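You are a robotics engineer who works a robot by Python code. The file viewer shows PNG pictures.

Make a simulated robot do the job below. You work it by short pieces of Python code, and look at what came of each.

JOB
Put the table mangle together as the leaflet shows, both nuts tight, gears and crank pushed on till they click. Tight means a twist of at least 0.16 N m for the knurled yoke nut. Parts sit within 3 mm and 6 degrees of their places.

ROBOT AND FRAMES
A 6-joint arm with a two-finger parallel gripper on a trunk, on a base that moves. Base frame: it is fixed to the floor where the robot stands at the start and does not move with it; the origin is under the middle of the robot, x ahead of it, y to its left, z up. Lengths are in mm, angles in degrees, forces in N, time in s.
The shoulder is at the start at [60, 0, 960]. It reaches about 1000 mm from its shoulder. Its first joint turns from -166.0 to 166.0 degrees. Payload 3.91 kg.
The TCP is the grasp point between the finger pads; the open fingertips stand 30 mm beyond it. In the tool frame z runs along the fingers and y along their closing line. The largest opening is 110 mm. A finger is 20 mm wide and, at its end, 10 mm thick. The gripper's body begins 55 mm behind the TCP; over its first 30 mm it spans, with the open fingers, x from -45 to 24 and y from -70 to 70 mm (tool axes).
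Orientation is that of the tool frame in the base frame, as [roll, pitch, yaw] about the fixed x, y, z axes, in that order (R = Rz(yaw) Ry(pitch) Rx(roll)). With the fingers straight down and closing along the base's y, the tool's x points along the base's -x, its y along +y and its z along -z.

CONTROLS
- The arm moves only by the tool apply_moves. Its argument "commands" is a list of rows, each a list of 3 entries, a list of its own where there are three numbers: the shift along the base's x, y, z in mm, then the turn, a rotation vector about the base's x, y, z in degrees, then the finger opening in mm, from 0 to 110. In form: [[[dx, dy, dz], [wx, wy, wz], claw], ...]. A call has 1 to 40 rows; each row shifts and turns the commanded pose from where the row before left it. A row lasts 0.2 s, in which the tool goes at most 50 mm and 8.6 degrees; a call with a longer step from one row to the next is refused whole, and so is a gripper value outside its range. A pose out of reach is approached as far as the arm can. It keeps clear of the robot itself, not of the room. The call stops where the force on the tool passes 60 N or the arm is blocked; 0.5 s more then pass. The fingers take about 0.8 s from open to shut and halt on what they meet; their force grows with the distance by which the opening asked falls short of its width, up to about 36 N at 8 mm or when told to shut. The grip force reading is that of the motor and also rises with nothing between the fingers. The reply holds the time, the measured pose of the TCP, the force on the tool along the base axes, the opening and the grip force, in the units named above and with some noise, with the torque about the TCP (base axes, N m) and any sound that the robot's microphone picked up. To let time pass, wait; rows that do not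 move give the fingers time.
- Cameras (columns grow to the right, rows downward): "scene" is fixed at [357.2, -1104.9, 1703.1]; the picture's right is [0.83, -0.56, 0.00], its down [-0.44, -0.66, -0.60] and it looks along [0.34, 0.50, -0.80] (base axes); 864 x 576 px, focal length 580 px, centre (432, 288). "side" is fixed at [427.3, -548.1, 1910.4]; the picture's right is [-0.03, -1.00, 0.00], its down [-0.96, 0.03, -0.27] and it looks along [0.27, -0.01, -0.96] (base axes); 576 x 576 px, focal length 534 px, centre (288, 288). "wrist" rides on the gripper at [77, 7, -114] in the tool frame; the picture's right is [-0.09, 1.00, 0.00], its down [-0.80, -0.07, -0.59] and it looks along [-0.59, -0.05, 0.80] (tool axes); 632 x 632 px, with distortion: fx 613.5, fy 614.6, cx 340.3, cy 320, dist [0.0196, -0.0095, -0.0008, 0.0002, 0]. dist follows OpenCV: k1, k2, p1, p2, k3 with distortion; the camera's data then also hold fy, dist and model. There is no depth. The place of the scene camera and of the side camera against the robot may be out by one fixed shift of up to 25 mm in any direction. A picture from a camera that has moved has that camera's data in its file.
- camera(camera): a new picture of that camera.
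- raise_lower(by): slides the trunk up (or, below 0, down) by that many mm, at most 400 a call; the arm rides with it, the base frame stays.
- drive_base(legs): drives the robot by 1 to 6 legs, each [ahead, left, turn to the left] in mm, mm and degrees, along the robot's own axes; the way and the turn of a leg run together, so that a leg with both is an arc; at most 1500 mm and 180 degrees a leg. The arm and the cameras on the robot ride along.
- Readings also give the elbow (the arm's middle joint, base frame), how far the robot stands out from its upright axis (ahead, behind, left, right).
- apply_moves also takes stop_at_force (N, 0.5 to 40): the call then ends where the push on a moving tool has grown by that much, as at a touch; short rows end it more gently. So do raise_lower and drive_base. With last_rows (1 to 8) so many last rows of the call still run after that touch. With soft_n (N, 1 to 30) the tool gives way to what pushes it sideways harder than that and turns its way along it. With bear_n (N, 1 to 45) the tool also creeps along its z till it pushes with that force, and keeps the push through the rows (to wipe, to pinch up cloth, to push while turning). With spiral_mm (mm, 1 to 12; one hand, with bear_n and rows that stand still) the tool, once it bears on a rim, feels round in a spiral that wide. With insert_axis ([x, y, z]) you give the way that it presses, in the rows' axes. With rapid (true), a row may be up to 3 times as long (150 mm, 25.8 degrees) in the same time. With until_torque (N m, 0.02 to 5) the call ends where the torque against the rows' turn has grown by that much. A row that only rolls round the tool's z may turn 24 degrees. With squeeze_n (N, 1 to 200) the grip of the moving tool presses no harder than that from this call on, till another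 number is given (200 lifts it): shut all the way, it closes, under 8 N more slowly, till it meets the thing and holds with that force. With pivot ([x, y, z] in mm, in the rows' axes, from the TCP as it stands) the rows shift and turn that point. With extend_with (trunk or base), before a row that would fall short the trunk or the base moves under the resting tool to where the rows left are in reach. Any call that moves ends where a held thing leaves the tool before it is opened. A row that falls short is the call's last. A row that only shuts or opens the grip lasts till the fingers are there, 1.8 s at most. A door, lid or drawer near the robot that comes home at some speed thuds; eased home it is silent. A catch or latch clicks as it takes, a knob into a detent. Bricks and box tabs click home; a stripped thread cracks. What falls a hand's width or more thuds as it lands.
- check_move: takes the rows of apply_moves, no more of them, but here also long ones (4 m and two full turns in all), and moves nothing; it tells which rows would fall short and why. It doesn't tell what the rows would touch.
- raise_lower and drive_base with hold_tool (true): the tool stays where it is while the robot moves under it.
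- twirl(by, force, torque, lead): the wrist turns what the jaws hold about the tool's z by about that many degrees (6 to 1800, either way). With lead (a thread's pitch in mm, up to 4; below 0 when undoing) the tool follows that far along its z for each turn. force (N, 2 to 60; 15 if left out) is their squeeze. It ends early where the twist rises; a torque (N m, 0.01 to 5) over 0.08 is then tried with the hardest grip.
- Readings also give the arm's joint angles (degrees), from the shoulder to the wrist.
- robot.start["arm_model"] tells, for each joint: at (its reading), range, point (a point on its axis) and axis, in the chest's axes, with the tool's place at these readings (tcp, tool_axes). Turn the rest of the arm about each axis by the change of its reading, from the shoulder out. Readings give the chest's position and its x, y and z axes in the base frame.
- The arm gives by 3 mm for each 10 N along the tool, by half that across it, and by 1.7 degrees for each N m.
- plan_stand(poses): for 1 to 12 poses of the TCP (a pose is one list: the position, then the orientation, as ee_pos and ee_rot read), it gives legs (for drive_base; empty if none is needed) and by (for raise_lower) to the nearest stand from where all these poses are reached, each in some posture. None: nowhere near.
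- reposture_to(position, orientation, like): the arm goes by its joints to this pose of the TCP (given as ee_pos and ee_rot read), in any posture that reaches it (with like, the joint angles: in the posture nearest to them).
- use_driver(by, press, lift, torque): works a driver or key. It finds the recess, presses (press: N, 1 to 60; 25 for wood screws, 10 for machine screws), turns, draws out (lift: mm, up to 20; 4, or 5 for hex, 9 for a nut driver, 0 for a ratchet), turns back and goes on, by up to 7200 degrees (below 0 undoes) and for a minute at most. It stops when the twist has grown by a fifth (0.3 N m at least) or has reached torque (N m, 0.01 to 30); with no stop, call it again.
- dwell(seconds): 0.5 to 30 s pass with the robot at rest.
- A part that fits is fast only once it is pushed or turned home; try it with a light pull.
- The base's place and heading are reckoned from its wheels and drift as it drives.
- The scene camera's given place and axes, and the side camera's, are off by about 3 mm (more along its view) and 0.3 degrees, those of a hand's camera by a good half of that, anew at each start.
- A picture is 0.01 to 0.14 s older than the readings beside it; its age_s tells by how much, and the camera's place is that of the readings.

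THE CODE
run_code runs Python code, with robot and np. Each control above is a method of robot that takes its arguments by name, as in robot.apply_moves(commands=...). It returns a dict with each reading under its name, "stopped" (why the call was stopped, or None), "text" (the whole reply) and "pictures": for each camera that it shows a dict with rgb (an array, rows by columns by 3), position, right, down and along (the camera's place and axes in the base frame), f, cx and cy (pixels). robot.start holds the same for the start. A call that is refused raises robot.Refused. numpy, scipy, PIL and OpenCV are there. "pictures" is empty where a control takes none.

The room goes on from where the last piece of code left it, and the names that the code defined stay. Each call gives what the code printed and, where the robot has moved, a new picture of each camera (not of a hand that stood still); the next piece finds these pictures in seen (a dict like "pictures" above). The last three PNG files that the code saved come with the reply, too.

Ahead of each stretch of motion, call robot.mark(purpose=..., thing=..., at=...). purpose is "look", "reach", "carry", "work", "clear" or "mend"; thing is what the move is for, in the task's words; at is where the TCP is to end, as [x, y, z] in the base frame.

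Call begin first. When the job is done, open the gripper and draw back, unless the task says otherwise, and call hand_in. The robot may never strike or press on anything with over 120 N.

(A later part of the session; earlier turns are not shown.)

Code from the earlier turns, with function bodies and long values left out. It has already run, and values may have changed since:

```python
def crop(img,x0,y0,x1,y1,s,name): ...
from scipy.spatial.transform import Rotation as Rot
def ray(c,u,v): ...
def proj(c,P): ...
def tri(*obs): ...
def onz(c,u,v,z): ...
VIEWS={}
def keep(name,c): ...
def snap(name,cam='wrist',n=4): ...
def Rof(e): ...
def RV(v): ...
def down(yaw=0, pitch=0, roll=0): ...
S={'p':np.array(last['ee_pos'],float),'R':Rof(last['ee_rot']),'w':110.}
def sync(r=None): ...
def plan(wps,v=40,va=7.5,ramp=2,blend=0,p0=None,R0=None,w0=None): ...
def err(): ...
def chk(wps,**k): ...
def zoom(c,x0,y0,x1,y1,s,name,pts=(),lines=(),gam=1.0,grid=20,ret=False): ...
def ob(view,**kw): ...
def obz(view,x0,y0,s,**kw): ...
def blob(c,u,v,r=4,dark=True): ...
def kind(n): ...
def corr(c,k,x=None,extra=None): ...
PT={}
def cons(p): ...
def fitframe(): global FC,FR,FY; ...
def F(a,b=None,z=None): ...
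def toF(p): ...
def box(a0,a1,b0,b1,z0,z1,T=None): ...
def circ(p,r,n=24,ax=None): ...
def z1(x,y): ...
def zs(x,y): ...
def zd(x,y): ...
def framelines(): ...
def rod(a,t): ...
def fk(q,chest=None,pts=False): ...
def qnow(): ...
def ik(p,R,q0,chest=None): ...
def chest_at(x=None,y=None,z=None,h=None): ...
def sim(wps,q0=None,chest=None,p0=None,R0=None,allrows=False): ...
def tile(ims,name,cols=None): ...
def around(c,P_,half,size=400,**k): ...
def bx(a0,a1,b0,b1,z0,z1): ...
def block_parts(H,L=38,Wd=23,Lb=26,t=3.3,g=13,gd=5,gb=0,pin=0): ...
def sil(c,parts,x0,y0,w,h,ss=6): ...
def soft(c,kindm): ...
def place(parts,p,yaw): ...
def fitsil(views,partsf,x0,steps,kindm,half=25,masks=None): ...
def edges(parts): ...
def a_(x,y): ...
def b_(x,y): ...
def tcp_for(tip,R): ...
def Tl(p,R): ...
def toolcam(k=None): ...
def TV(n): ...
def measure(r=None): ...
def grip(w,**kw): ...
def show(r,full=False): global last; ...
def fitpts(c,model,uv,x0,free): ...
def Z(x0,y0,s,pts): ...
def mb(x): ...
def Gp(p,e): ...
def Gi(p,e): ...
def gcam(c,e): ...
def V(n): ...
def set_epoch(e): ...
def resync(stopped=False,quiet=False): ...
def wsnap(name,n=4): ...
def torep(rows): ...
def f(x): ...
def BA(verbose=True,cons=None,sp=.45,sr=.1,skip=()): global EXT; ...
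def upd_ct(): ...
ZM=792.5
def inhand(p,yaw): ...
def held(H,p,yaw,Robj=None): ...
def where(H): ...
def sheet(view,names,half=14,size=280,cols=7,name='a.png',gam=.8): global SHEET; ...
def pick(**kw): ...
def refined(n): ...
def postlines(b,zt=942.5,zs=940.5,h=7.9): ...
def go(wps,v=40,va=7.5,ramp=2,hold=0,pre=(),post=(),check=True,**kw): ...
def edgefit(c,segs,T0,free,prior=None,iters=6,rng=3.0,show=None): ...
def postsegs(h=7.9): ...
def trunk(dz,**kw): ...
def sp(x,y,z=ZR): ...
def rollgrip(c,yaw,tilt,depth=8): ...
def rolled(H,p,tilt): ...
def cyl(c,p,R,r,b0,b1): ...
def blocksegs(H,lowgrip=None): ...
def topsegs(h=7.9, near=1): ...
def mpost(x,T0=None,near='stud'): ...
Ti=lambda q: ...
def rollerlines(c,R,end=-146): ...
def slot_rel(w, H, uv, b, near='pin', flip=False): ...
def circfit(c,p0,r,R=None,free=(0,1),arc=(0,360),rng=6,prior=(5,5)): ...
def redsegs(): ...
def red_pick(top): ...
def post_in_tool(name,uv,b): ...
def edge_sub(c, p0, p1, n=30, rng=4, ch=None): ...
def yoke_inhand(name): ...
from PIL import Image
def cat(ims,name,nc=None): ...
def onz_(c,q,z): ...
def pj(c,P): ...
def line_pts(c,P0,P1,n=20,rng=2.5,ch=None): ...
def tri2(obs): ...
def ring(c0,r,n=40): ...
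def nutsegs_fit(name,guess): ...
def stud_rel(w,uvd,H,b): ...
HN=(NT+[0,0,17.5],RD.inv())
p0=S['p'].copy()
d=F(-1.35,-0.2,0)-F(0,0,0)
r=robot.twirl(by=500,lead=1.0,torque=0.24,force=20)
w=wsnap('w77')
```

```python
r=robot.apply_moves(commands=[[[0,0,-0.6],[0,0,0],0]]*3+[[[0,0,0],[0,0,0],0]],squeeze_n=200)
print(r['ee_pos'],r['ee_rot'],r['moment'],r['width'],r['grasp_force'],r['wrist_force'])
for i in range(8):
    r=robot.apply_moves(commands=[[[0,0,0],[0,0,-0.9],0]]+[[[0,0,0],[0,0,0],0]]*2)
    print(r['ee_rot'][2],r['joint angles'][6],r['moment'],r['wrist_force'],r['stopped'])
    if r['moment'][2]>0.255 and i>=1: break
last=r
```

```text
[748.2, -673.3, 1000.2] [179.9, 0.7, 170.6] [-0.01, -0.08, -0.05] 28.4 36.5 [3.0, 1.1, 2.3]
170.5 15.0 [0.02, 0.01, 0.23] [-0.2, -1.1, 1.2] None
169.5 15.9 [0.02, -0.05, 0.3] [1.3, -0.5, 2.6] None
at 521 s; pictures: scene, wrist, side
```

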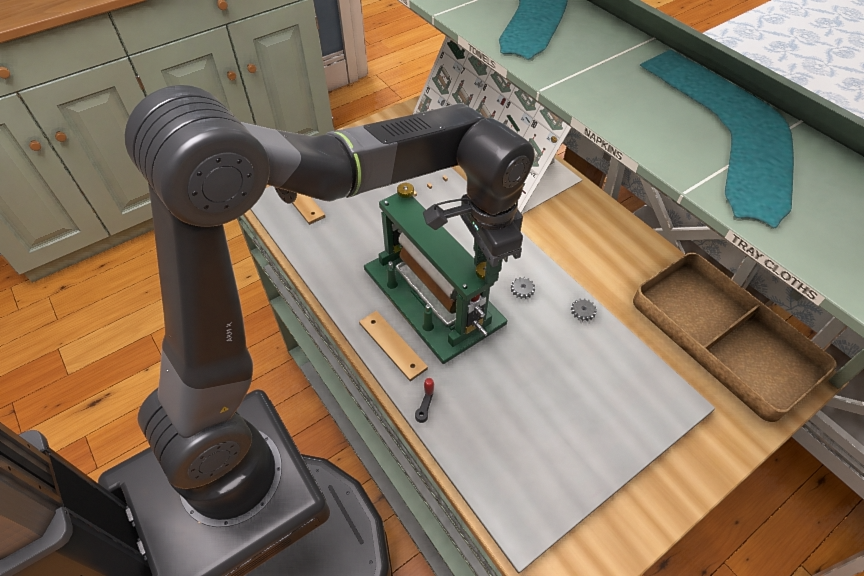

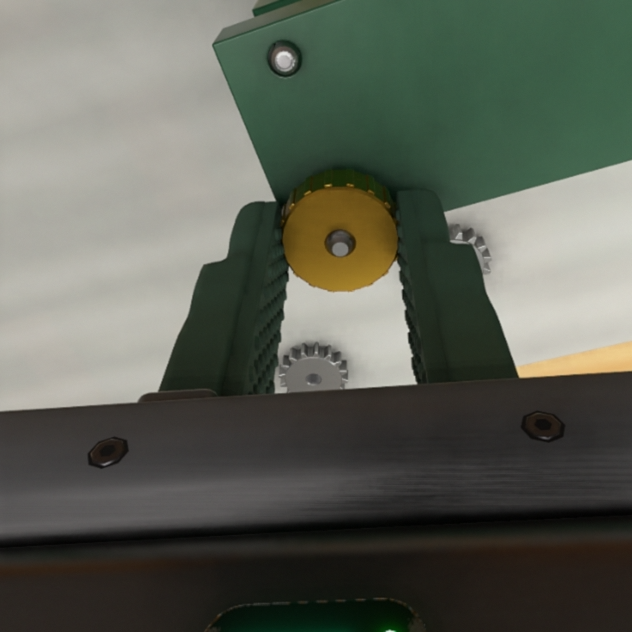

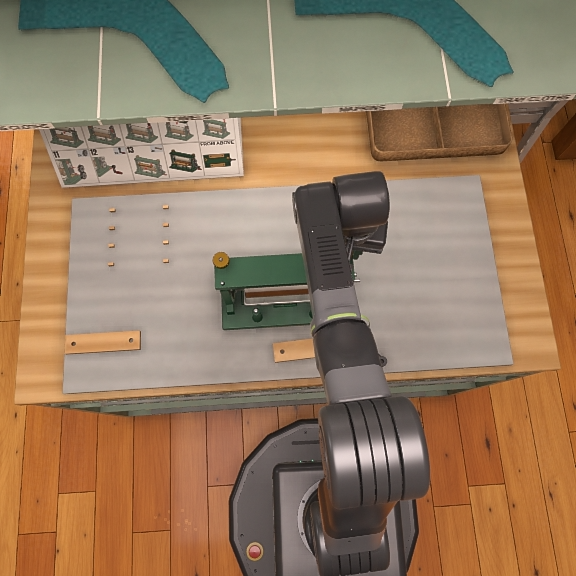

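```python
names=[k for k in VIEWS if k.startswith('w')]
print(names)
ims=[Image.fromarray(VIEWS[k]['rgb'].astype(np.uint8)).resize((210,210)) for k in names[:24]]
from PIL import ImageDraw
for k,i in zip(names,ims): ImageDraw.Draw(i).text((3,3),k,fill=(255,255,0))
cat(ims,'z1.png',6)
```

```text
['w1', 'w2', 'w3', 'w4', 'w5', 'w6', 'w7', 'w8', 'w9', 'w10', 'w11', 'w12', 'w13', 'w14', 'w15', 'w16', 'w17', 'w18', 'w19', 'w20', 'w21', 'w22', 'w23', 'w24', 'w25', 'w26', 'w27', 'w28', 'w29', 'w30', 'w31', 'w32', 'w33', 'w34', 'w35', 'w36', 'w37', 'w38', 'w39', 'w40', 'w41', 'w42', 'w43', 'w44', 'w45', 'w46', 'w47', 'w48', 'w49', 'w50', 'w51', 'w52', 'w53', 'w54', 'w55', 'w56', 'w57', 'w58', 'w59', 'w60', 'w61', 'w62', 'w63', 'w64', 'w65', 'w66', 'w67', 'w68', 'w69', 'w70', 'w71', 'w72', 'w73', 'w74', 'w75', 'w76', 'w77']
at 521 s; pictures: z1.png
```

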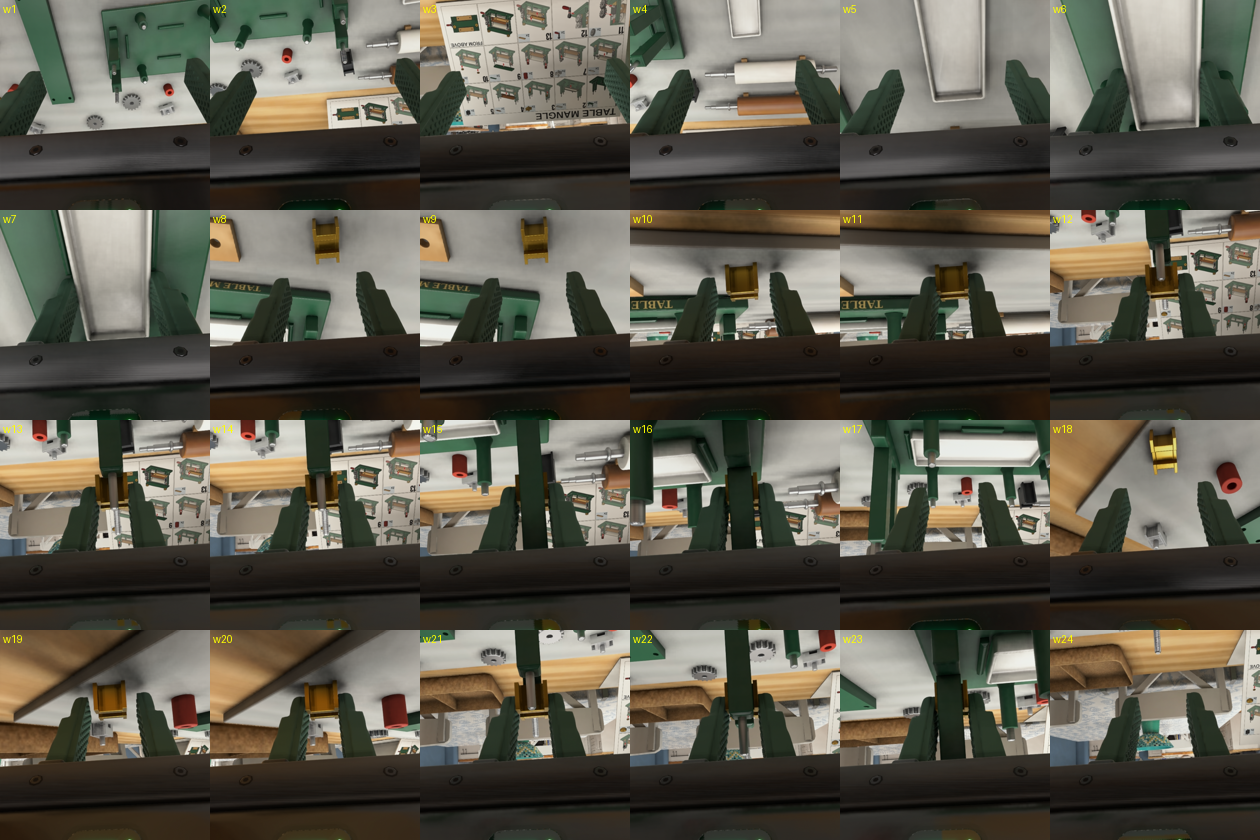

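```python
im=Image.fromarray(VIEWS['w3']['rgb'].astype(np.uint8)).rotate(180)
im.crop((0,490,320,632)).resize((1280,568),Image.LANCZOS).save('z1.png')
im.crop((260,490,580,632)).resize((1280,568),Image.LANCZOS).save('z2.png')
g1=np.array(PT['gear1']); g2=np.array(PT['gear2']); print(g1,g2)
out=[]
for k in names:
    v=V(k)
    for g in (g1,g2):
        q=pj(v,[g])[0]; dist=np.linalg.norm(v['position']-g)
        if 35<q[0]<600 and 35<q[1]<360 and (g-v['position'])@v['along']>0: out.append((round(dist),k,q.round(),g is g1))
out.sort(key=lambda x:x[0]); print(out[:20])
ims=[]
for d,k,q,_ in out[:15]:
    h=int(614*36/d); i=Image.fromarray(VIEWS[k]['rgb'].astype(np.uint8)).crop((q[0]-h,q[1]-h,q[0]+h,q[1]+h)).resize((260,260),Image.LANCZOS); ImageDraw.Draw(i).text((3,3),k,fill=(255,255,0)); ims.append(i)
cat(ims,'z3.png',5)
```

```text
[ 879.00664698 -642.8814077   805.47563305] [ 941.33604446 -747.39295341  805.4383793 ]
[(232, 'w52', array([ 82., 285.]), True), (312, 'w30', array([58., 76.]), False), (322, 'w23', array([406., 221.]), True), (351, 'w58', array([413., 357.]), True), (352, 'w22', array([393.,  78.]), True), (359, 'w57', array([412., 344.]), True), (363, 'w56', array([410., 340.]), True), (373, 'w50', array([407., 334.]), True), (374, 'w75', array([404., 291.]), True), (374, 'w76', array([404., 291.]), True), (374, 'w77', array([404., 291.]), True), (389, 'w23', array([230., 261.]), False), (391, 'w74', array([403., 270.]), True), (399, 'w37', array([405., 316.]), True), (413, 'w22', array([223., 141.]), False), (422, 'w20', array([503., 324.]), False), (423, 'w17', array([238., 220.]), True), (423, 'w19', array([502., 326.]), False), (426, 'w45', array([ 36., 357.]), True), (427, 'w21', array([222.,  93.]), False)]
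at 521 s; pictures: z1.png, z2.png, z3.png
```

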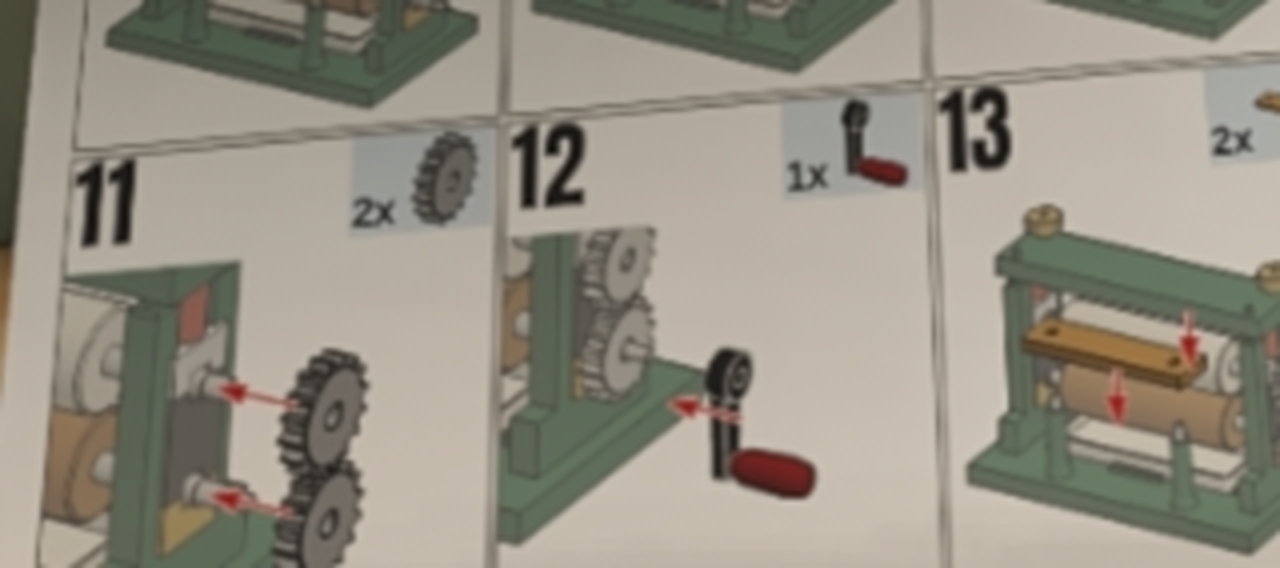

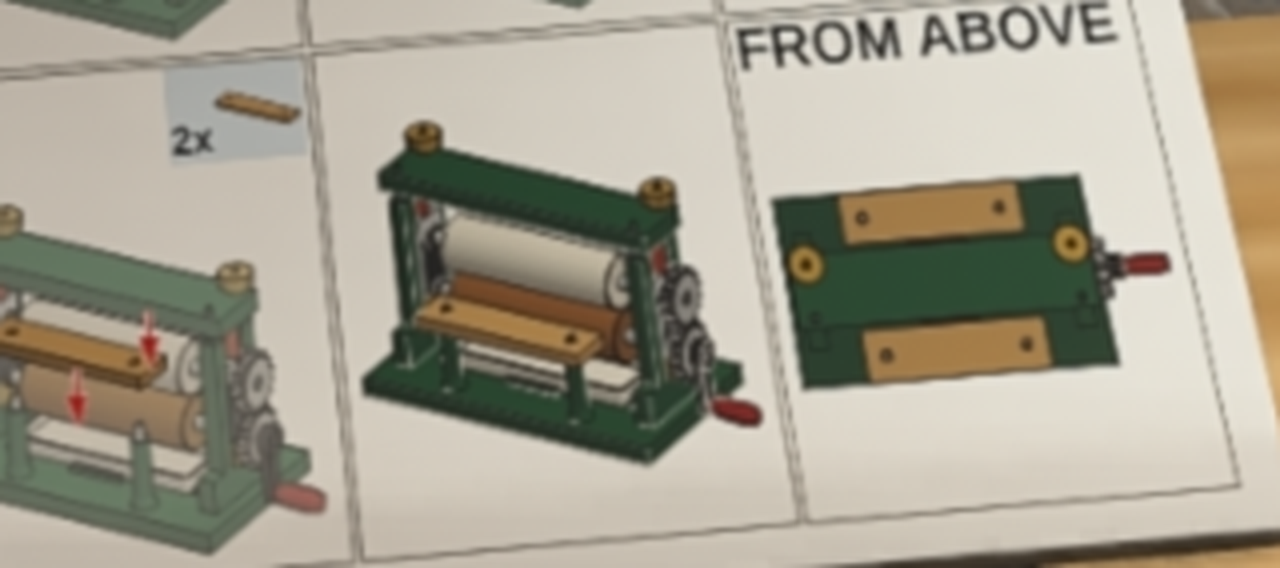

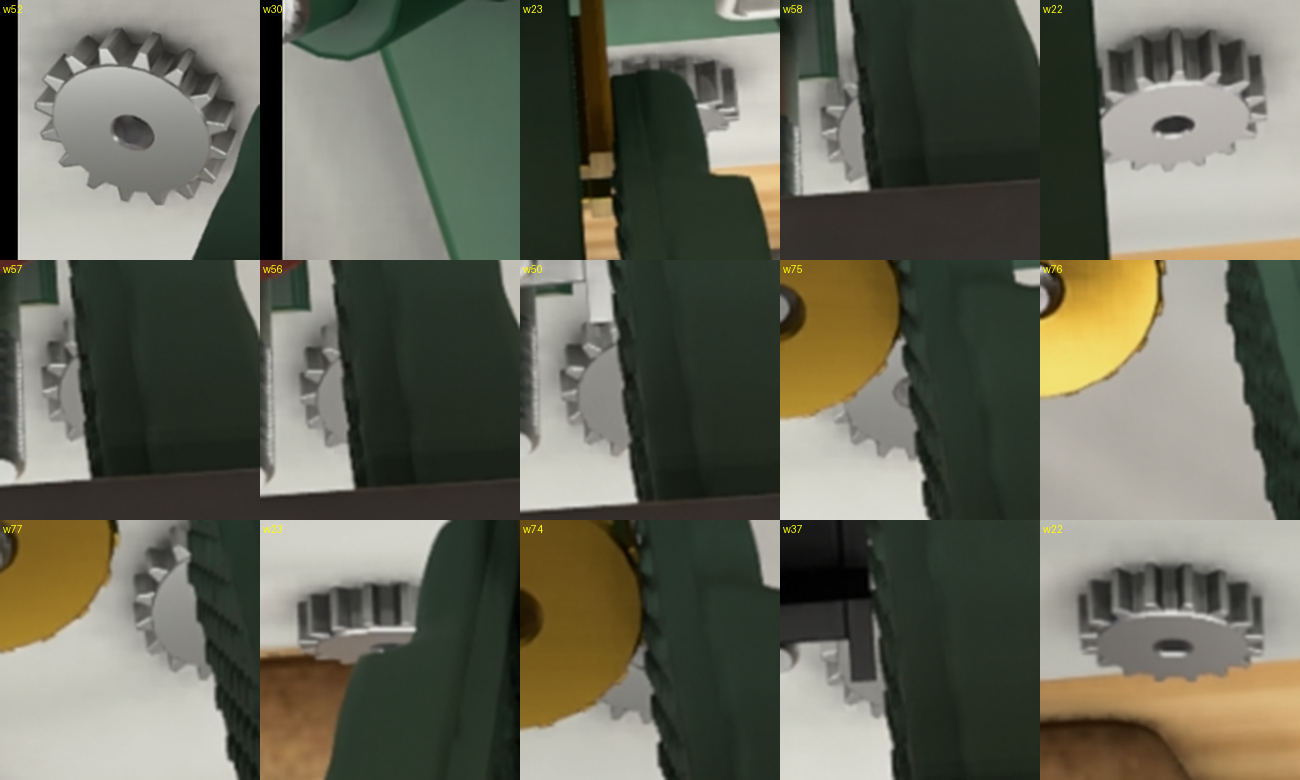

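```python
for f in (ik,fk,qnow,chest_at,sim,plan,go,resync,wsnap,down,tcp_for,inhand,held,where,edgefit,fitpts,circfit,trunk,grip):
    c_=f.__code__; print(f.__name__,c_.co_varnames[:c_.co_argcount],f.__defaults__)
print(qnow())
resync(True); S['w']=0
print(chest_at(936) if chest_at.__code__.co_argcount==1 else '')
print(fk(qnow(),chest_at(936)) if fk.__code__.co_argcount==2 else '')
print(robot.start['arm_model'])
import dis
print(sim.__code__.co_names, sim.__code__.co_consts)
print(down(90,20).as_matrix().round(2), down(90,-20).as_matrix().round(2))
```

```text
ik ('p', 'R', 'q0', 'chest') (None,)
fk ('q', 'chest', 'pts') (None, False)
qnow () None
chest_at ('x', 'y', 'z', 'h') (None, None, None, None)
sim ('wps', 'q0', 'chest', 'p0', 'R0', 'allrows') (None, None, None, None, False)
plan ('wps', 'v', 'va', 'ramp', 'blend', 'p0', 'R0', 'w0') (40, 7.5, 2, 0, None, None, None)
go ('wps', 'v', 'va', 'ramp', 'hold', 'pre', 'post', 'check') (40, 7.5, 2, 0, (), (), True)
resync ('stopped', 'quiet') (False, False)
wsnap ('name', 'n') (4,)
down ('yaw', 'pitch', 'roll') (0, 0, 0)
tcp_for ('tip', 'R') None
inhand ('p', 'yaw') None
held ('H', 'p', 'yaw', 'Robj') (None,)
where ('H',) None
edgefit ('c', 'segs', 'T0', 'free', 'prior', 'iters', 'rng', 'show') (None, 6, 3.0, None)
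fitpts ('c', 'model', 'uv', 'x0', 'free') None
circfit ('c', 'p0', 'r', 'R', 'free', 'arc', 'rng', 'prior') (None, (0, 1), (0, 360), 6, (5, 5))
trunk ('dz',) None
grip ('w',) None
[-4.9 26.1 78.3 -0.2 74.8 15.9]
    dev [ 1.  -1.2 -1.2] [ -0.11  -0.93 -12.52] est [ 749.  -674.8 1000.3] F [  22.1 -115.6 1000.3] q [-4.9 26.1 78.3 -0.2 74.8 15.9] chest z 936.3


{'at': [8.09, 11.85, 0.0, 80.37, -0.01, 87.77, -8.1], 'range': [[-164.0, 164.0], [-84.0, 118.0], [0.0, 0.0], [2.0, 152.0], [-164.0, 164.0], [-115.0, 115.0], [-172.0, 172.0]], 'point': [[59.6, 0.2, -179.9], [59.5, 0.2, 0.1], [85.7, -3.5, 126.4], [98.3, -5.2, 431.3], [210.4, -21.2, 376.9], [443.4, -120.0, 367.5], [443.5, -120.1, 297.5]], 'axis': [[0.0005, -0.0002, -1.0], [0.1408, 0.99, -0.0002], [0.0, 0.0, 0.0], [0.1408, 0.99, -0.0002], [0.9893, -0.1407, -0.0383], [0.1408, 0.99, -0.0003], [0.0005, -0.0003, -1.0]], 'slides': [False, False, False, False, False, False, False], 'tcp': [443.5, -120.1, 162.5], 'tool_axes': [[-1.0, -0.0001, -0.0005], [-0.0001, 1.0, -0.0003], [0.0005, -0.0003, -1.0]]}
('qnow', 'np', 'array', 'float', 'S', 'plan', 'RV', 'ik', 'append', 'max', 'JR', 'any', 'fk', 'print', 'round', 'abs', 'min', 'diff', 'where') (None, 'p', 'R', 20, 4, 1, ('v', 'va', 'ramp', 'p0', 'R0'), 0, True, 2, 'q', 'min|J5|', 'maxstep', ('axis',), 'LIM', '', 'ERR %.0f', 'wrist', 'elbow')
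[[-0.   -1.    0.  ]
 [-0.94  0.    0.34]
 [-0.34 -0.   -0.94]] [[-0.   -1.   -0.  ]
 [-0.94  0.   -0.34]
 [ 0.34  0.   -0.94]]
at 521 s; pictures: none, as the robot has not moved
```

```python
AM=robot.start['arm_model']
def links(q6):
    """joint points and axes in the (reported) base frame"""
    q=np.array([q6[0],q6[1],0,q6[2],q6[3],q6[4],q6[5]],float)
    P=np.array(AM['point'],float); A=np.array(AM['axis'],float); T=np.array(AM['tcp'],float)
    for i in range(7):
        if np.linalg.norm(A[i])<.5: continue
        Rj=Rot.from_rotvec(A[i]/np.linalg.norm(A[i])*(q[i]-AM['at'][i]),degrees=True)
        P[i+1:]=Rj.apply(P[i+1:]-P[i])+P[i] if i<6 else P[i+1:]
        if i<6: A[i+1:]=Rj.apply(A[i+1:])
        T=Rj.apply(T-P[i])+P[i]
    return P,A,T
def boxpts(x0,x1,y0,y1,z0,z1,st=8):
    g=lambda a,b: np.linspace(a,b,max(2,int(abs(b-a)/st)+1))
    X,Y,Z_=np.meshgrid(g(x0,x1),g(y0,y1),g(z0,z1),indexing='ij'); P=np.c_[X.ravel(),Y.ravel(),Z_.ravel()]
    return P
def handpts(wd):
    d={}
    d['tip']=np.r_[boxpts(-10,10,wd/2,wd/2+10,5,30,5),boxpts(-10,10,-wd/2-10,-wd/2,5,30,5)]
    d['finger']=np.r_[boxpts(-10,10,wd/2,wd/2+16,-55,5,6),boxpts(-10,10,-wd/2-16,-wd/2,-55,5,6)]
    hb=max(52,wd/2+18)
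    d['body']=boxpts(-24,24,-hb,hb,-105,-55,10)
    d['box']=boxpts(-45,-24,-22,22,-100,-60,8)
    d['cam']=np.r_[boxpts(70,104,-10,24,-136,-102,8),boxpts(24,80,-10,20,-136,-112,10)]
    t=np.linspace(0,2*np.pi,16,endpoint=False)
    d['flange']=np.array([[45*np.cos(a),45*np.sin(a),z] for a in t for z in (-105,-125,-150,-170)])
    return d
OBX={'base':(-74,74,-134,134,792,814),'postL':(-45,45,104,126.3,814,836),'postR':(-45,45,-126.3,-104,814,836),'colL':(-29,29,103,126.3,814,946),'colR':(-29,29,-126.3,-103,814,946),
     'roll':(-22,22,-104,104,835,923),'yoke':(-29.2,29.2,-129.5,129.5,945,962),'nutL':(6,36,99.7,129.8,962,983),'nutR':(6,36,-129.8,-99.7,962,983),'dowL':(-24,-18,111,118,962,969),'dowR':(-24,-18,-118,-111,962,969)}
for sa in(-1,1):
    for sb in(-1,1): OBX['peg%+d%+d'%(sa,sb)]=(sa*53.8-7,sa*53.8+7,sb*59.8-7,sb*59.8+7,814,876)
RF=Rot.from_euler('z',FY,degrees=True); F0=F(0,0,0)
def toFm(P): return RF.inv().apply(P-F0)
def dist_scene(P,skip=()):
    Q=toFm(P); best={}
    for k,b in OBX.items():
        if k in skip: continue
        lo=np.array(b[0::2]);hi=np.array(b[1::2]); d=np.linalg.norm(np.maximum(np.maximum(lo-Q,Q-hi),0),axis=1); best[k]=d.min()
    edge=913+(-P[:,1]-240)*(22/670)
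    best['shelf']=np.hypot(np.maximum(edge-P[:,0],0),np.maximum(np.maximum(1155-P[:,2],P[:,2]-1200),0)).min()
    on=P[:,0]>515
    best['mat']=(P[on,2]-ZM).min() if on.any() else 999
    return best
def clear(wps,q0=None,p0=None,R0=None,w0=None,chest=None,skip=(),extra=None,lim=25,verbose=True):
    q=np.array(qnow() if q0 is None else q0,float); p=(S['p'] if p0 is None else p0).copy(); R=S['R'] if R0 is None else R0
    rows,end=plan(wps,v=15,va=4,ramp=0,p0=p,R0=R,w0=S['w'] if w0 is None else w0)
    res={}; Q=[]
    for i,(d,wv,wd) in enumerate(rows):
        p=p+np.array(d); R=Rot.from_rotvec(wv,degrees=True)*R
        o=ik(p,R,q,chest); q=np.array(o[0] if isinstance(o,tuple) else o); Q.append(q)
        parts={k:R.apply(v)+p for k,v in handpts(wd).items()}
        if extra is not None: parts['held']=R.apply(extra)+p
        P,A,T=links(q); Rc=Rot.from_euler('z',0.55,degrees=True); tw=lambda X: Rc.apply(X-T)+p
        wc=tw(P[5]); ax=Rc.apply(A[5]); el=tw(P[3]); u=np.cross(ax,[0.3,0.2,1]); u/=np.linalg.norm(u); v=np.cross(ax,u)
        t=np.linspace(0,2*np.pi,16,endpoint=False)
        parts['wrist']=np.array([wc+ax*s+60*(np.cos(a)*u+np.sin(a)*v) for s in(-48,0,50,92) for a in t])
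        f0=tw(P[4]); fd=(wc-f0)/np.linalg.norm(wc-f0); fv=np.cross(fd,ax)
        parts['fore']=np.array([f0+(wc-f0)*s+ax*55*s+50*(np.cos(a)*ax+np.sin(a)*fv) for s in np.linspace(0,1,12) for a in t])
        for k,X in parts.items():
            for o_,dd in dist_scene(X,skip).items():
                if dd<res.get((k,o_),(1e9,))[0]: res[(k,o_)]=(dd,i,p.round())
    Q=np.array(Q)
    if verbose:
        for (k,o_),(dd,i,pp) in sorted(res.items(),key=lambda x:x[1][0]):
            if dd<lim: print('  %s-%s %.0f row %d/%d at %s'%(k,o_,dd,i,len(rows),pp))
        print('  q end',Q[-1].round(),'min',Q.min(0).round(),'max',Q.max(0).round(),'min|J6| %.0f'%np.abs(Q[:,4]).min(),'maxstep %.1f'%np.abs(np.diff(Q,axis=0)).max())
    return Q[-1],p,R
print(ik(S['p'],S['R'],qnow()))
TH=25
Rk=down(90,-TH); Rq=down(FY+90,90-TH)
tipk=np.r_[g1[:2],799]; pk=tipk-Rk.apply([0,0,27])
p=S['p'].copy()
w1_=[(p+[0,0,18],None,48),(np.array([790,-668,1022.]),down(18,-4),60),(np.array([832,-650,960.]),down(58,-14),66),(np.array([852,-632,880.]),down(84,-23),68),(pk+[0,0,36],Rk,68)]
q1,p1,R1=clear(w1_,w0=46)
q1,p1,R1=clear([(pk,Rk,60)],q1,p1,R1,68)
pq=F(0,-158-12,857)-Rq.apply([0,0,27])
w2_=[(pk+[0,0,25],Rk,49),(np.array([865,-700,885.]),down(90,0),49),(np.array([820,-775,890.]),down(91,35),49),(pq+[20,-25,8],down(92,60),49),(pq,Rq,49)]
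q2,p2,R2=clear(w2_,q1,p1,R1,49)
q2,p2,R2=clear([(F(0,-137,857)-Rq.apply([0,0,27]),Rq,49)],q2,p2,R2,49)
```

```text
(array([-4.72529524, 26.27137267, 78.26411033, -0.2392585 , 74.7540283 , 15.86765767]), np.float64(3.60016123902314e-13))
  wrist-shelf 0 row 18/28 at [ 833. -650.  958.]
  tip-nutR 6 row 0/28 at [ 749. -675. 1015.]
  finger-peg+1-1 16 row 24/28 at [ 850. -634.  888.]
  tip-peg+1-1 17 row 22/28 at [ 844. -639.  912.]
  tip-yoke 19 row 12/28 at [ 808. -660.  995.]
  q end [-15.  54.  64. -25.  71. -64.] min [-15.  26.  62. -25.  71. -64.] max [-5. 54. 77. -0. 86. 16.] min|J6| 71 maxstep 3.9
  tip-mat -0 row 2/3 at [ 879. -631.  823.]
  finger-mat 22 row 2/3 at [ 879. -631.  823.]
  q end [-15.  56.  65. -26.  68. -63.] min [-15.  54.  65. -26.  68. -64.] max [-15.  56.  65. -26.  70. -63.] min|J6| 68 maxstep 1.2
  tip-mat 14 row 0/26 at [ 879. -631.  838.]
  wrist-shelf 23 row 11/26 at [ 846. -732.  887.]
  cam-mat 25 row 25/26 at [ 730. -754.  868.]
  q end [  28.   52.   71.   53.   98. -133.] min [ -15.   47.   60.  -26.   67. -133.] max [ 28.  55.  71.  53.  98. -63.] min|J6| 67 maxstep 4.2
  tip-colR 4 row 2/3 at [ 728. -721.  868.]
  tip-postR 16 row 2/3 at [ 728. -721.  868.]
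  cam-mat 25 row 0/3 at [ 729. -743.  868.]
  q end [  25.   51.   74.   55.   95. -133.] min [  25.   51.   72.   54.   95. -133.] max [  27.   52.   74.   55.   97. -133.] min|J6| 95 maxstep 1.1
at 521 s; pictures: none, as the robot has not moved
```

```python
tipk=np.r_[g2[:2],799]; pk=tipk-Rk.apply([0,0,27])
p=S['p'].copy()
w1_=[(p+[0,0,18],None,48),(np.array([765,-735,1018.]),down(8,0),56),(np.array([790,-778,940.]),down(42,-6),64),(np.array([835,-770,875.]),down(70,-16),68),(np.array([905,-745,860.]),down(88,-24),68),(pk+[0,0,30],Rk,68)]
q1,p1,R1=clear(w1_,w0=46,lim=45)
q1,p1,R1=clear([(pk,Rk,60)],q1,p1,R1,68)
w2_=[(pk+[0,0,22],Rk,49),(np.array([885,-765,858.]),down(90,-8),49),(np.array([800,-790,875.]),down(91,35),49),(pq+[15,-22,6],down(92,60),49),(pq,Rq,49)]
q2,p2,R2=clear(w2_,q1,p1,R1,49,lim=45)
```

```text
tip-nutR 5 row 4/30 at [ 762. -723. 1018.]
  finger-nutR 16 row 8/30 at [ 774. -750.  991.]
  tip-yoke 21 row 7/30 at [ 771. -745. 1000.]
  finger-yoke 27 row 9/30 at [ 777. -755.  982.]
  tip-mat 30 row 29/30 at [ 941. -736.  853.]
  tip-colR 31 row 8/30 at [ 774. -750.  991.]
  wrist-shelf 32 row 25/30 at [ 886. -752.  864.]
  body-nutR 34 row 15/30 at [ 798. -777.  929.]
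  tip-dowR 35 row 0/30 at [ 749. -675. 1015.]
  finger-colR 37 row 10/30 at [ 779. -760.  973.]
  body-yoke 40 row 16/30 at [ 804. -776.  920.]
  q end [ -5.  61.  51. -26.  73. -76.] min [ -5.  26.  51. -26.  70. -76.] max [ 5. 61. 77. -0. 79. 16.] min|J6| 70 maxstep 5.5
  tip-mat -0 row 2/3 at [ 941. -736.  823.]
  finger-mat 22 row 2/3 at [ 941. -736.  823.]
  q end [ -5.  63.  52. -27.  70. -74.] min [ -5.  61.  51. -27.  70. -75.] max [ -5.  63.  52. -26.  72. -74.] min|J6| 70 maxstep 1.0
  tip-mat 14 row 0/25 at [ 941. -736.  838.]
  cam-mat 25 row 24/25 at [ 730. -754.  868.]
  wrist-shelf 35 row 4/25 at [ 896. -759.  856.]
  tip-colR 37 row 24/25 at [ 730. -754.  868.]
  finger-mat 37 row 0/25 at [ 941. -736.  838.]
  q end [  28.   52.   71.   53.   98. -133.] min [  -5.   49.   51.  -26.   67. -133.] max [ 28.  62.  71.  53.  98. -75.] min|J6| 67 maxstep 4.3
at 521 s; pictures: none, as the robot has not moved
```

```python
robot.mark(purpose="clear",thing="knurled yoke nut 2",at=[752,-690,1024])
grip(46)
p=S['p'].copy()
robot.mark(purpose="reach",thing="gear 1",at=[float(x) for x in pk.round()])
r=go([(p+[0,0,20],None,48,12),(np.array([763,-735,1024.]),down(8,0),56),(np.array([790,-780,942.]),down(42,-6),64),(np.array([835,-772,875.]),down(70,-16),68),(np.array([905,-745,860.]),down(88,-24),68),(pk+[0,0,30],Rk,68,20)],v=36,hold=2)
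w=wsnap('w78')
zoom(w,220,80,460,320,4,'z1.png')
```

```text
t 522.2 pos [747.2, -672.7, 999.8] rot [-180.0, 0.6, 169.1] F [-0.6, 0.0, 0.7] M [-0.02, 0.02, 0.0] w 46.4 g 0.0 | stopped: None
    mean force: [0.64, -0.04, 0.98]
    dev [-0.5  0.5 -1. ] [ 0.03  0.11 -0.42] est [ 748.7 -674.6  999.8] F [  21.8 -115.3  999.8] q [-4.9 26.1 78.4 -0.2 74.8 16.5] chest z 936.3
t 526.5 pos [942.8, -733.9, 852.8] rot [179.8, -25.2, -90.6] F [-0.3, 0.3, -0.6] M [0.01, 0.0, 0.01] w 67.4 g 0.0 | stopped: None
    mean force: [0.13, 0.05, 0.32]
    dev [ 2.7  0.5 -0.8] [-0.19  0.12 -0.71] est [ 942.8 -735.7  853. ] F [ 213.8 -182.8  853. ] q [ -4.9  60.8  50.4 -26.2  73.5 -75.2] chest z 936.3
at 527 s; pictures: scene, wrist, side, z1.png
```

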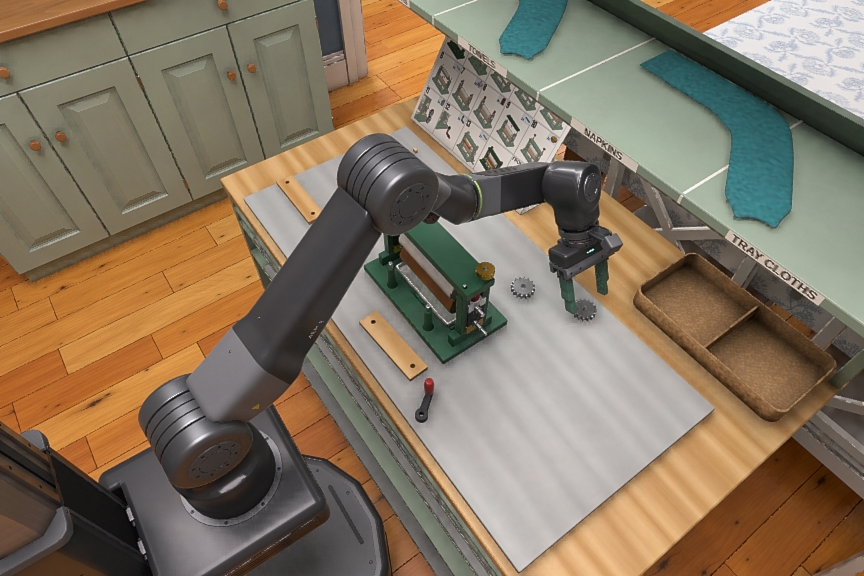

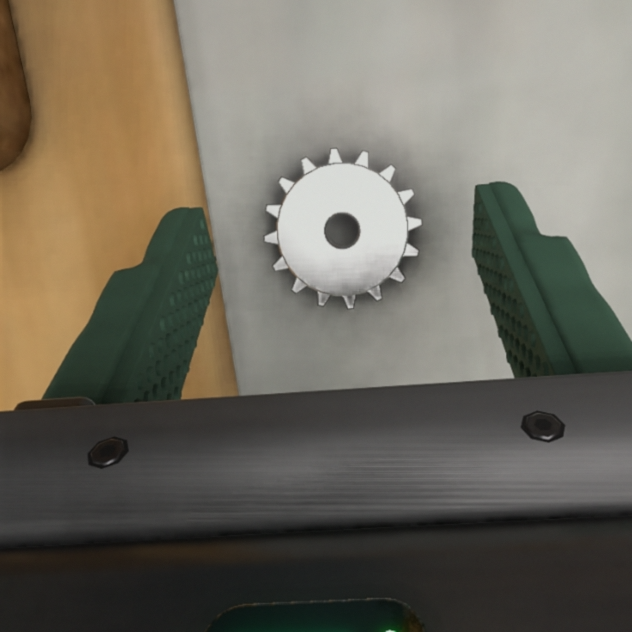

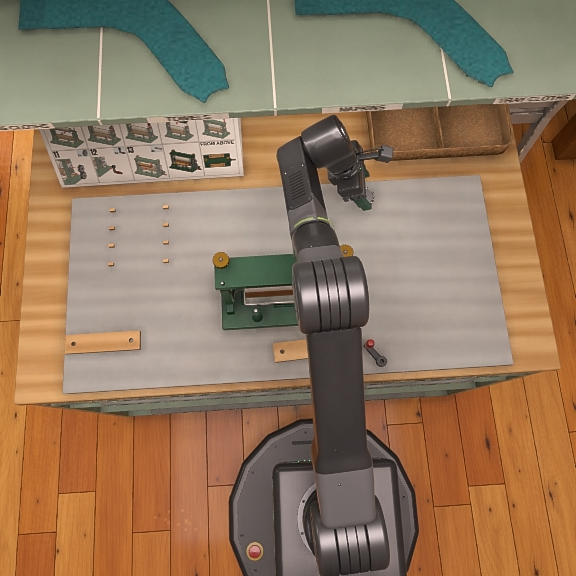

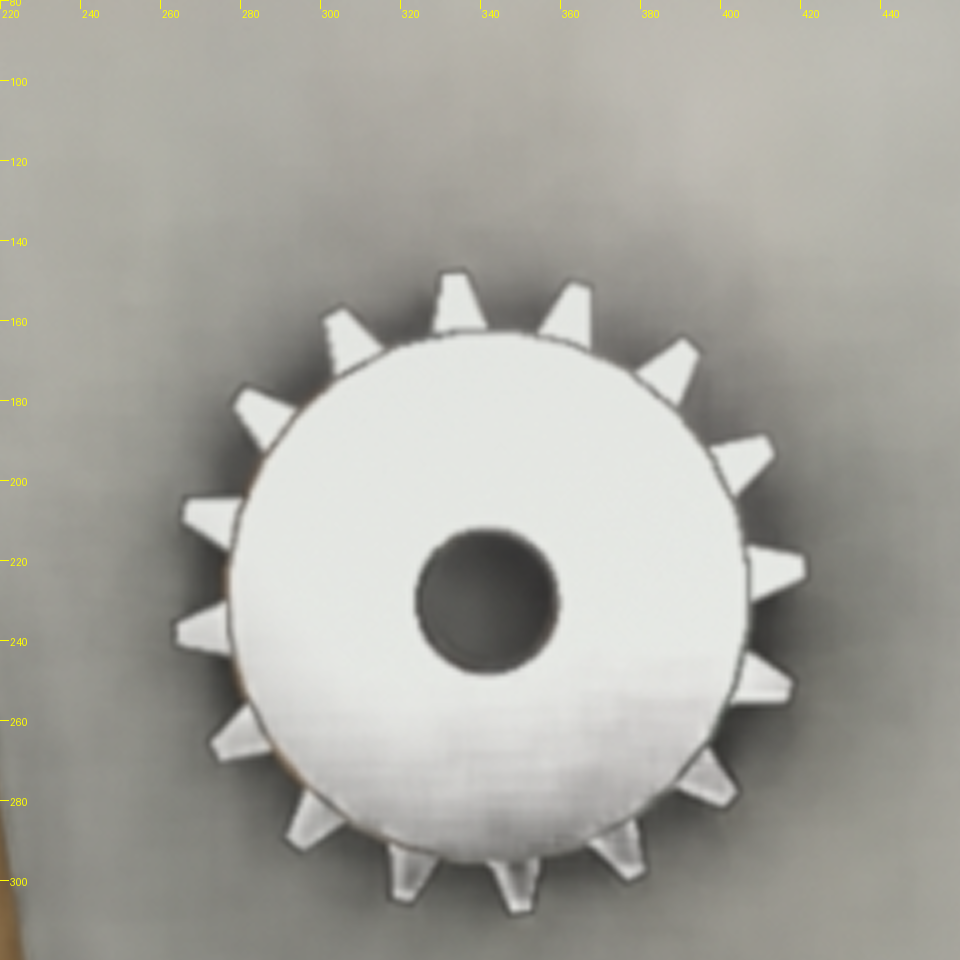

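```python
tips=Z(220,80,4,[(454,271),(582,283),(692,346),(771,443),(806,567),(792,692),(731,800),(637,878),(522,912),(402,902),(294,843),(215,752),(176,634),(184,507),(239,395),(333,312)])
def gearfit(c,tips,bore,z):
    P=np.array([onz_(c,q,z) for q in tips]); ctr=P.mean(0); d=P-ctr; r=np.hypot(d[:,0],d[:,1]); a=np.arctan2(d[:,1],d[:,0])
    ph=np.degrees(np.angle(np.exp(1j*16*a).mean()))/16
    B=np.array([onz_(c,q,z) for q in bore])
    return ctr,r.mean(),r.std(),ph,B.mean(0),np.linalg.norm(B[0]-B[1]),np.linalg.norm(B[2]-B[3])
bore=Z(220,80,4,[(415,602),(560,602),(487,527),(487,675)])
for z in (804.4,805.4,806.4): print(z,gearfit(w,tips,bore,z))
print(np.linalg.norm(onz_(w,(277,230),805.4)-onz_(w,(407,228),805.4)))
```

```text
804.4 (array([ 943.29495591, -746.96844867,  804.4       ]), np.float64(23.665356939828154), np.float64(0.059732654905700504), np.float64(0.9984382976392498), array([ 943.40456868, -746.88409286,  804.4       ]), np.float64(10.821436957695477), np.float64(10.90383251744001))
805.4 (array([ 943.25410303, -747.0182169 ,  805.4       ]), np.float64(23.537214116420365), np.float64(0.05940921541275672), np.float64(0.9984382976392693), array([ 943.36312227, -746.93431786,  805.4       ]), np.float64(10.76284120151847), np.float64(10.844790607009294))
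806.4 (array([ 943.21325014, -747.06798513,  806.4       ]), np.float64(23.40907129301256), np.float64(0.05908577591979683), np.float64(0.9984382976393297), array([ 943.32167585, -746.98454286,  806.4       ]), np.float64(10.704245445341346), np.float64(10.78574869657869))
38.576776277509126
at 527 s; pictures: none, as the robot has not moved
```

```python
G=np.array([943.3,-747.0,805.4]); yawk=102.25
Rk=down(yawk,-TH); hdir=-np.array([np.cos(np.radians(yawk)),np.sin(np.radians(yawk)),0])
pk=np.r_[G[:2],800.2]+hdir*1.0-Rk.apply([0,0,27])
print(S['tp']-S['p'],(S['tR']*S['R'].inv()).as_rotvec(degrees=True))
r=go([(pk+[0,0,9],Rk,62,10),(pk,Rk,58,5)],ramp=1,va=5,hold=2,stop_at_force=8)
w=wsnap('w79')
zoom(w,200,100,480,380,3.5,'z1.png')
print(S['tp']-pk)
```

```text
[ 0.59449023  0.11869312 -0.17776862] [-0.06994797  0.04222574 -0.26048629]
t 528.3 pos [939.9, -733.6, 823.7] rot [-180.0, -25.3, -77.8] F [-0.4, 0.3, -0.1] M [-0.04, 0.02, -0.02] w 58.3 g 0.1 | stopped: None
    mean force: [0.12, 0.09, -0.12]
    dev [-0.   1.1 -0.5] [-0.31 -0.09 -0.04] est [ 941.1 -736.2  824.4] F [ 212.  -183.3  824.4] q [ -4.8  59.9  57.7 -28.6  62.3 -83.4] chest z 936.3
[-0.01445747  0.60841402 -0.30139073]
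at 528 s; pictures: scene, wrist, side, z1.png
```

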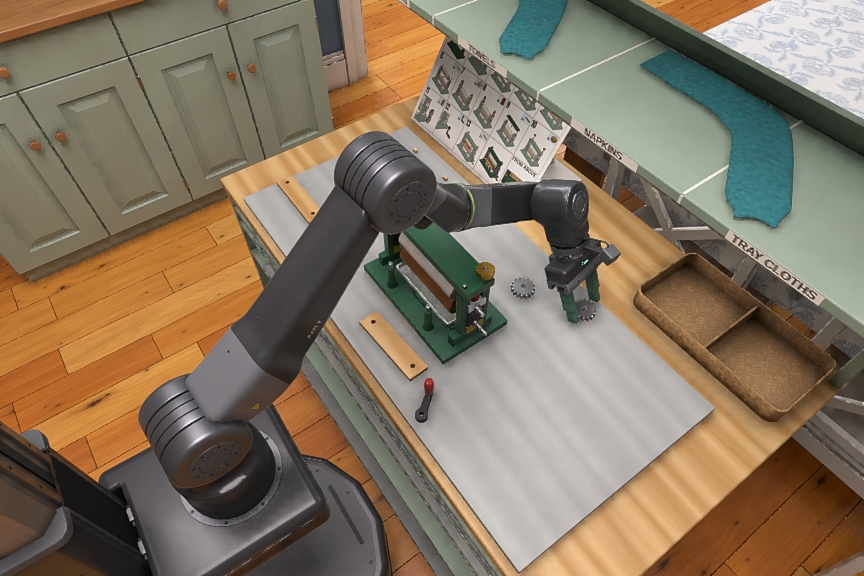

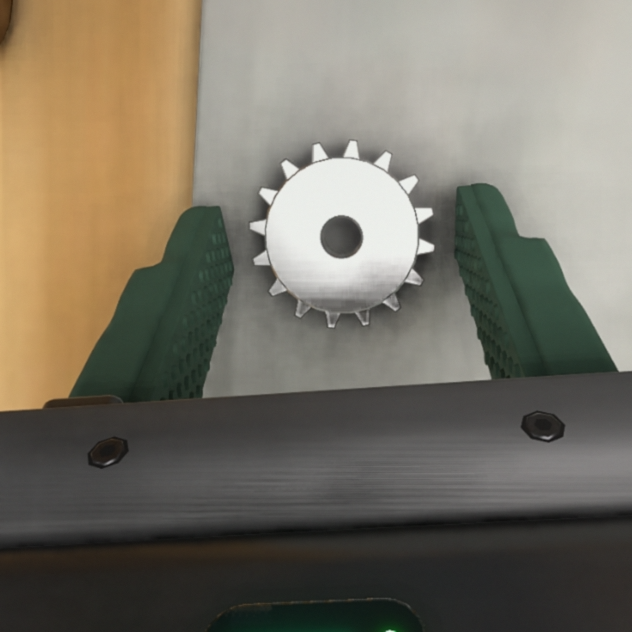

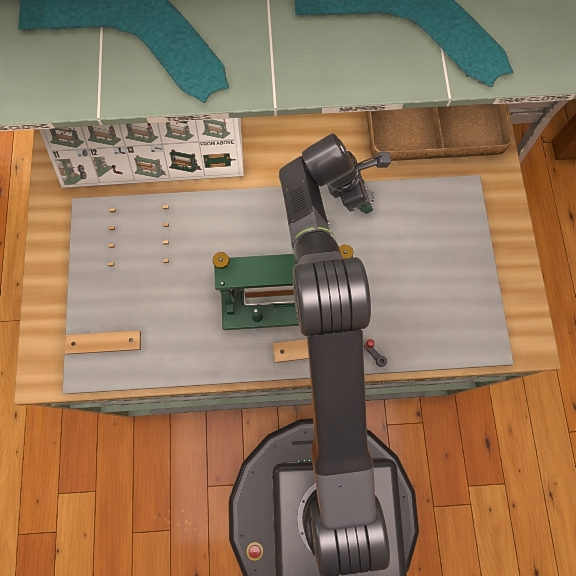

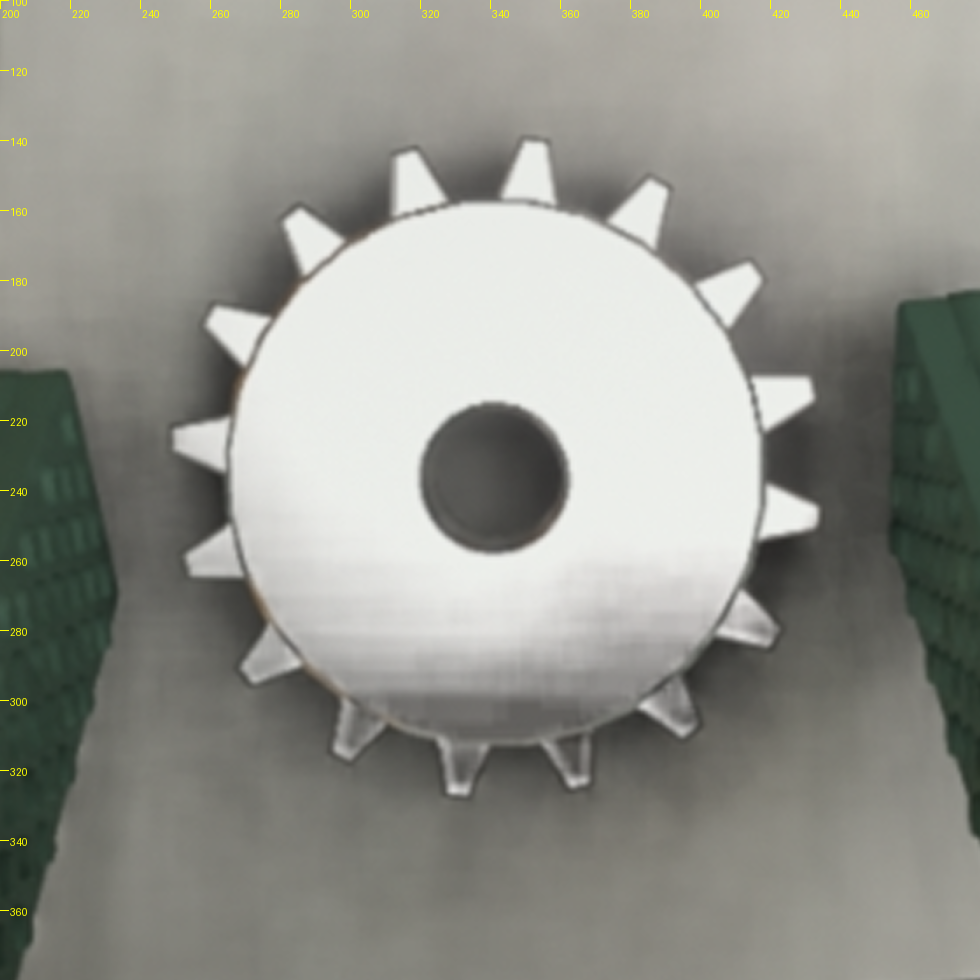

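```python
tips=Z(200,100,3.5,[(536,139),(662,182),(757,269),(813,387),(819,517),(776,640),(692,733),(579,787),(458,795),(341,755),(246,676),(187,566),(173,440),(210,315),(291,214),(406,149)])
bore=Z(200,100,3.5,[(419,478),(570,478),(494,401),(494,553)])
gf=gearfit(w,tips,bore,805.4); print(gf)
G=gf[0]
grip(0)
w=wsnap('w80')
zoom(w,200,100,480,380,3.5,'z1.png')
```

```text
(array([ 943.10801066, -747.26702236,  805.4       ]), np.float64(23.359745701342923), np.float64(0.06555103322912788), np.float64(0.7915001454243795), array([ 943.20936043, -747.26865919,  805.4       ]), np.float64(10.836277416159389), np.float64(10.788276975654247))
t 529.6 pos [939.3, -736.1, 825.4] rot [-179.9, -24.9, -77.7] F [0.1, 0.3, -0.4] M [0.01, 0.01, -0.04] w 42.4 g 35.6 | stopped: None
    mean force: [0.04, 0.25, 0.09]
    dev [-0.6 -0.4  0.1] [0.16 0.04 0.01] est [ 940.7 -736.8  824.6] F [ 211.6 -183.9  824.6] q [ -4.7  59.8  57.8 -28.2  62.2 -83.6] chest z 936.3
at 530 s; pictures: scene, wrist, side, z1.png
```

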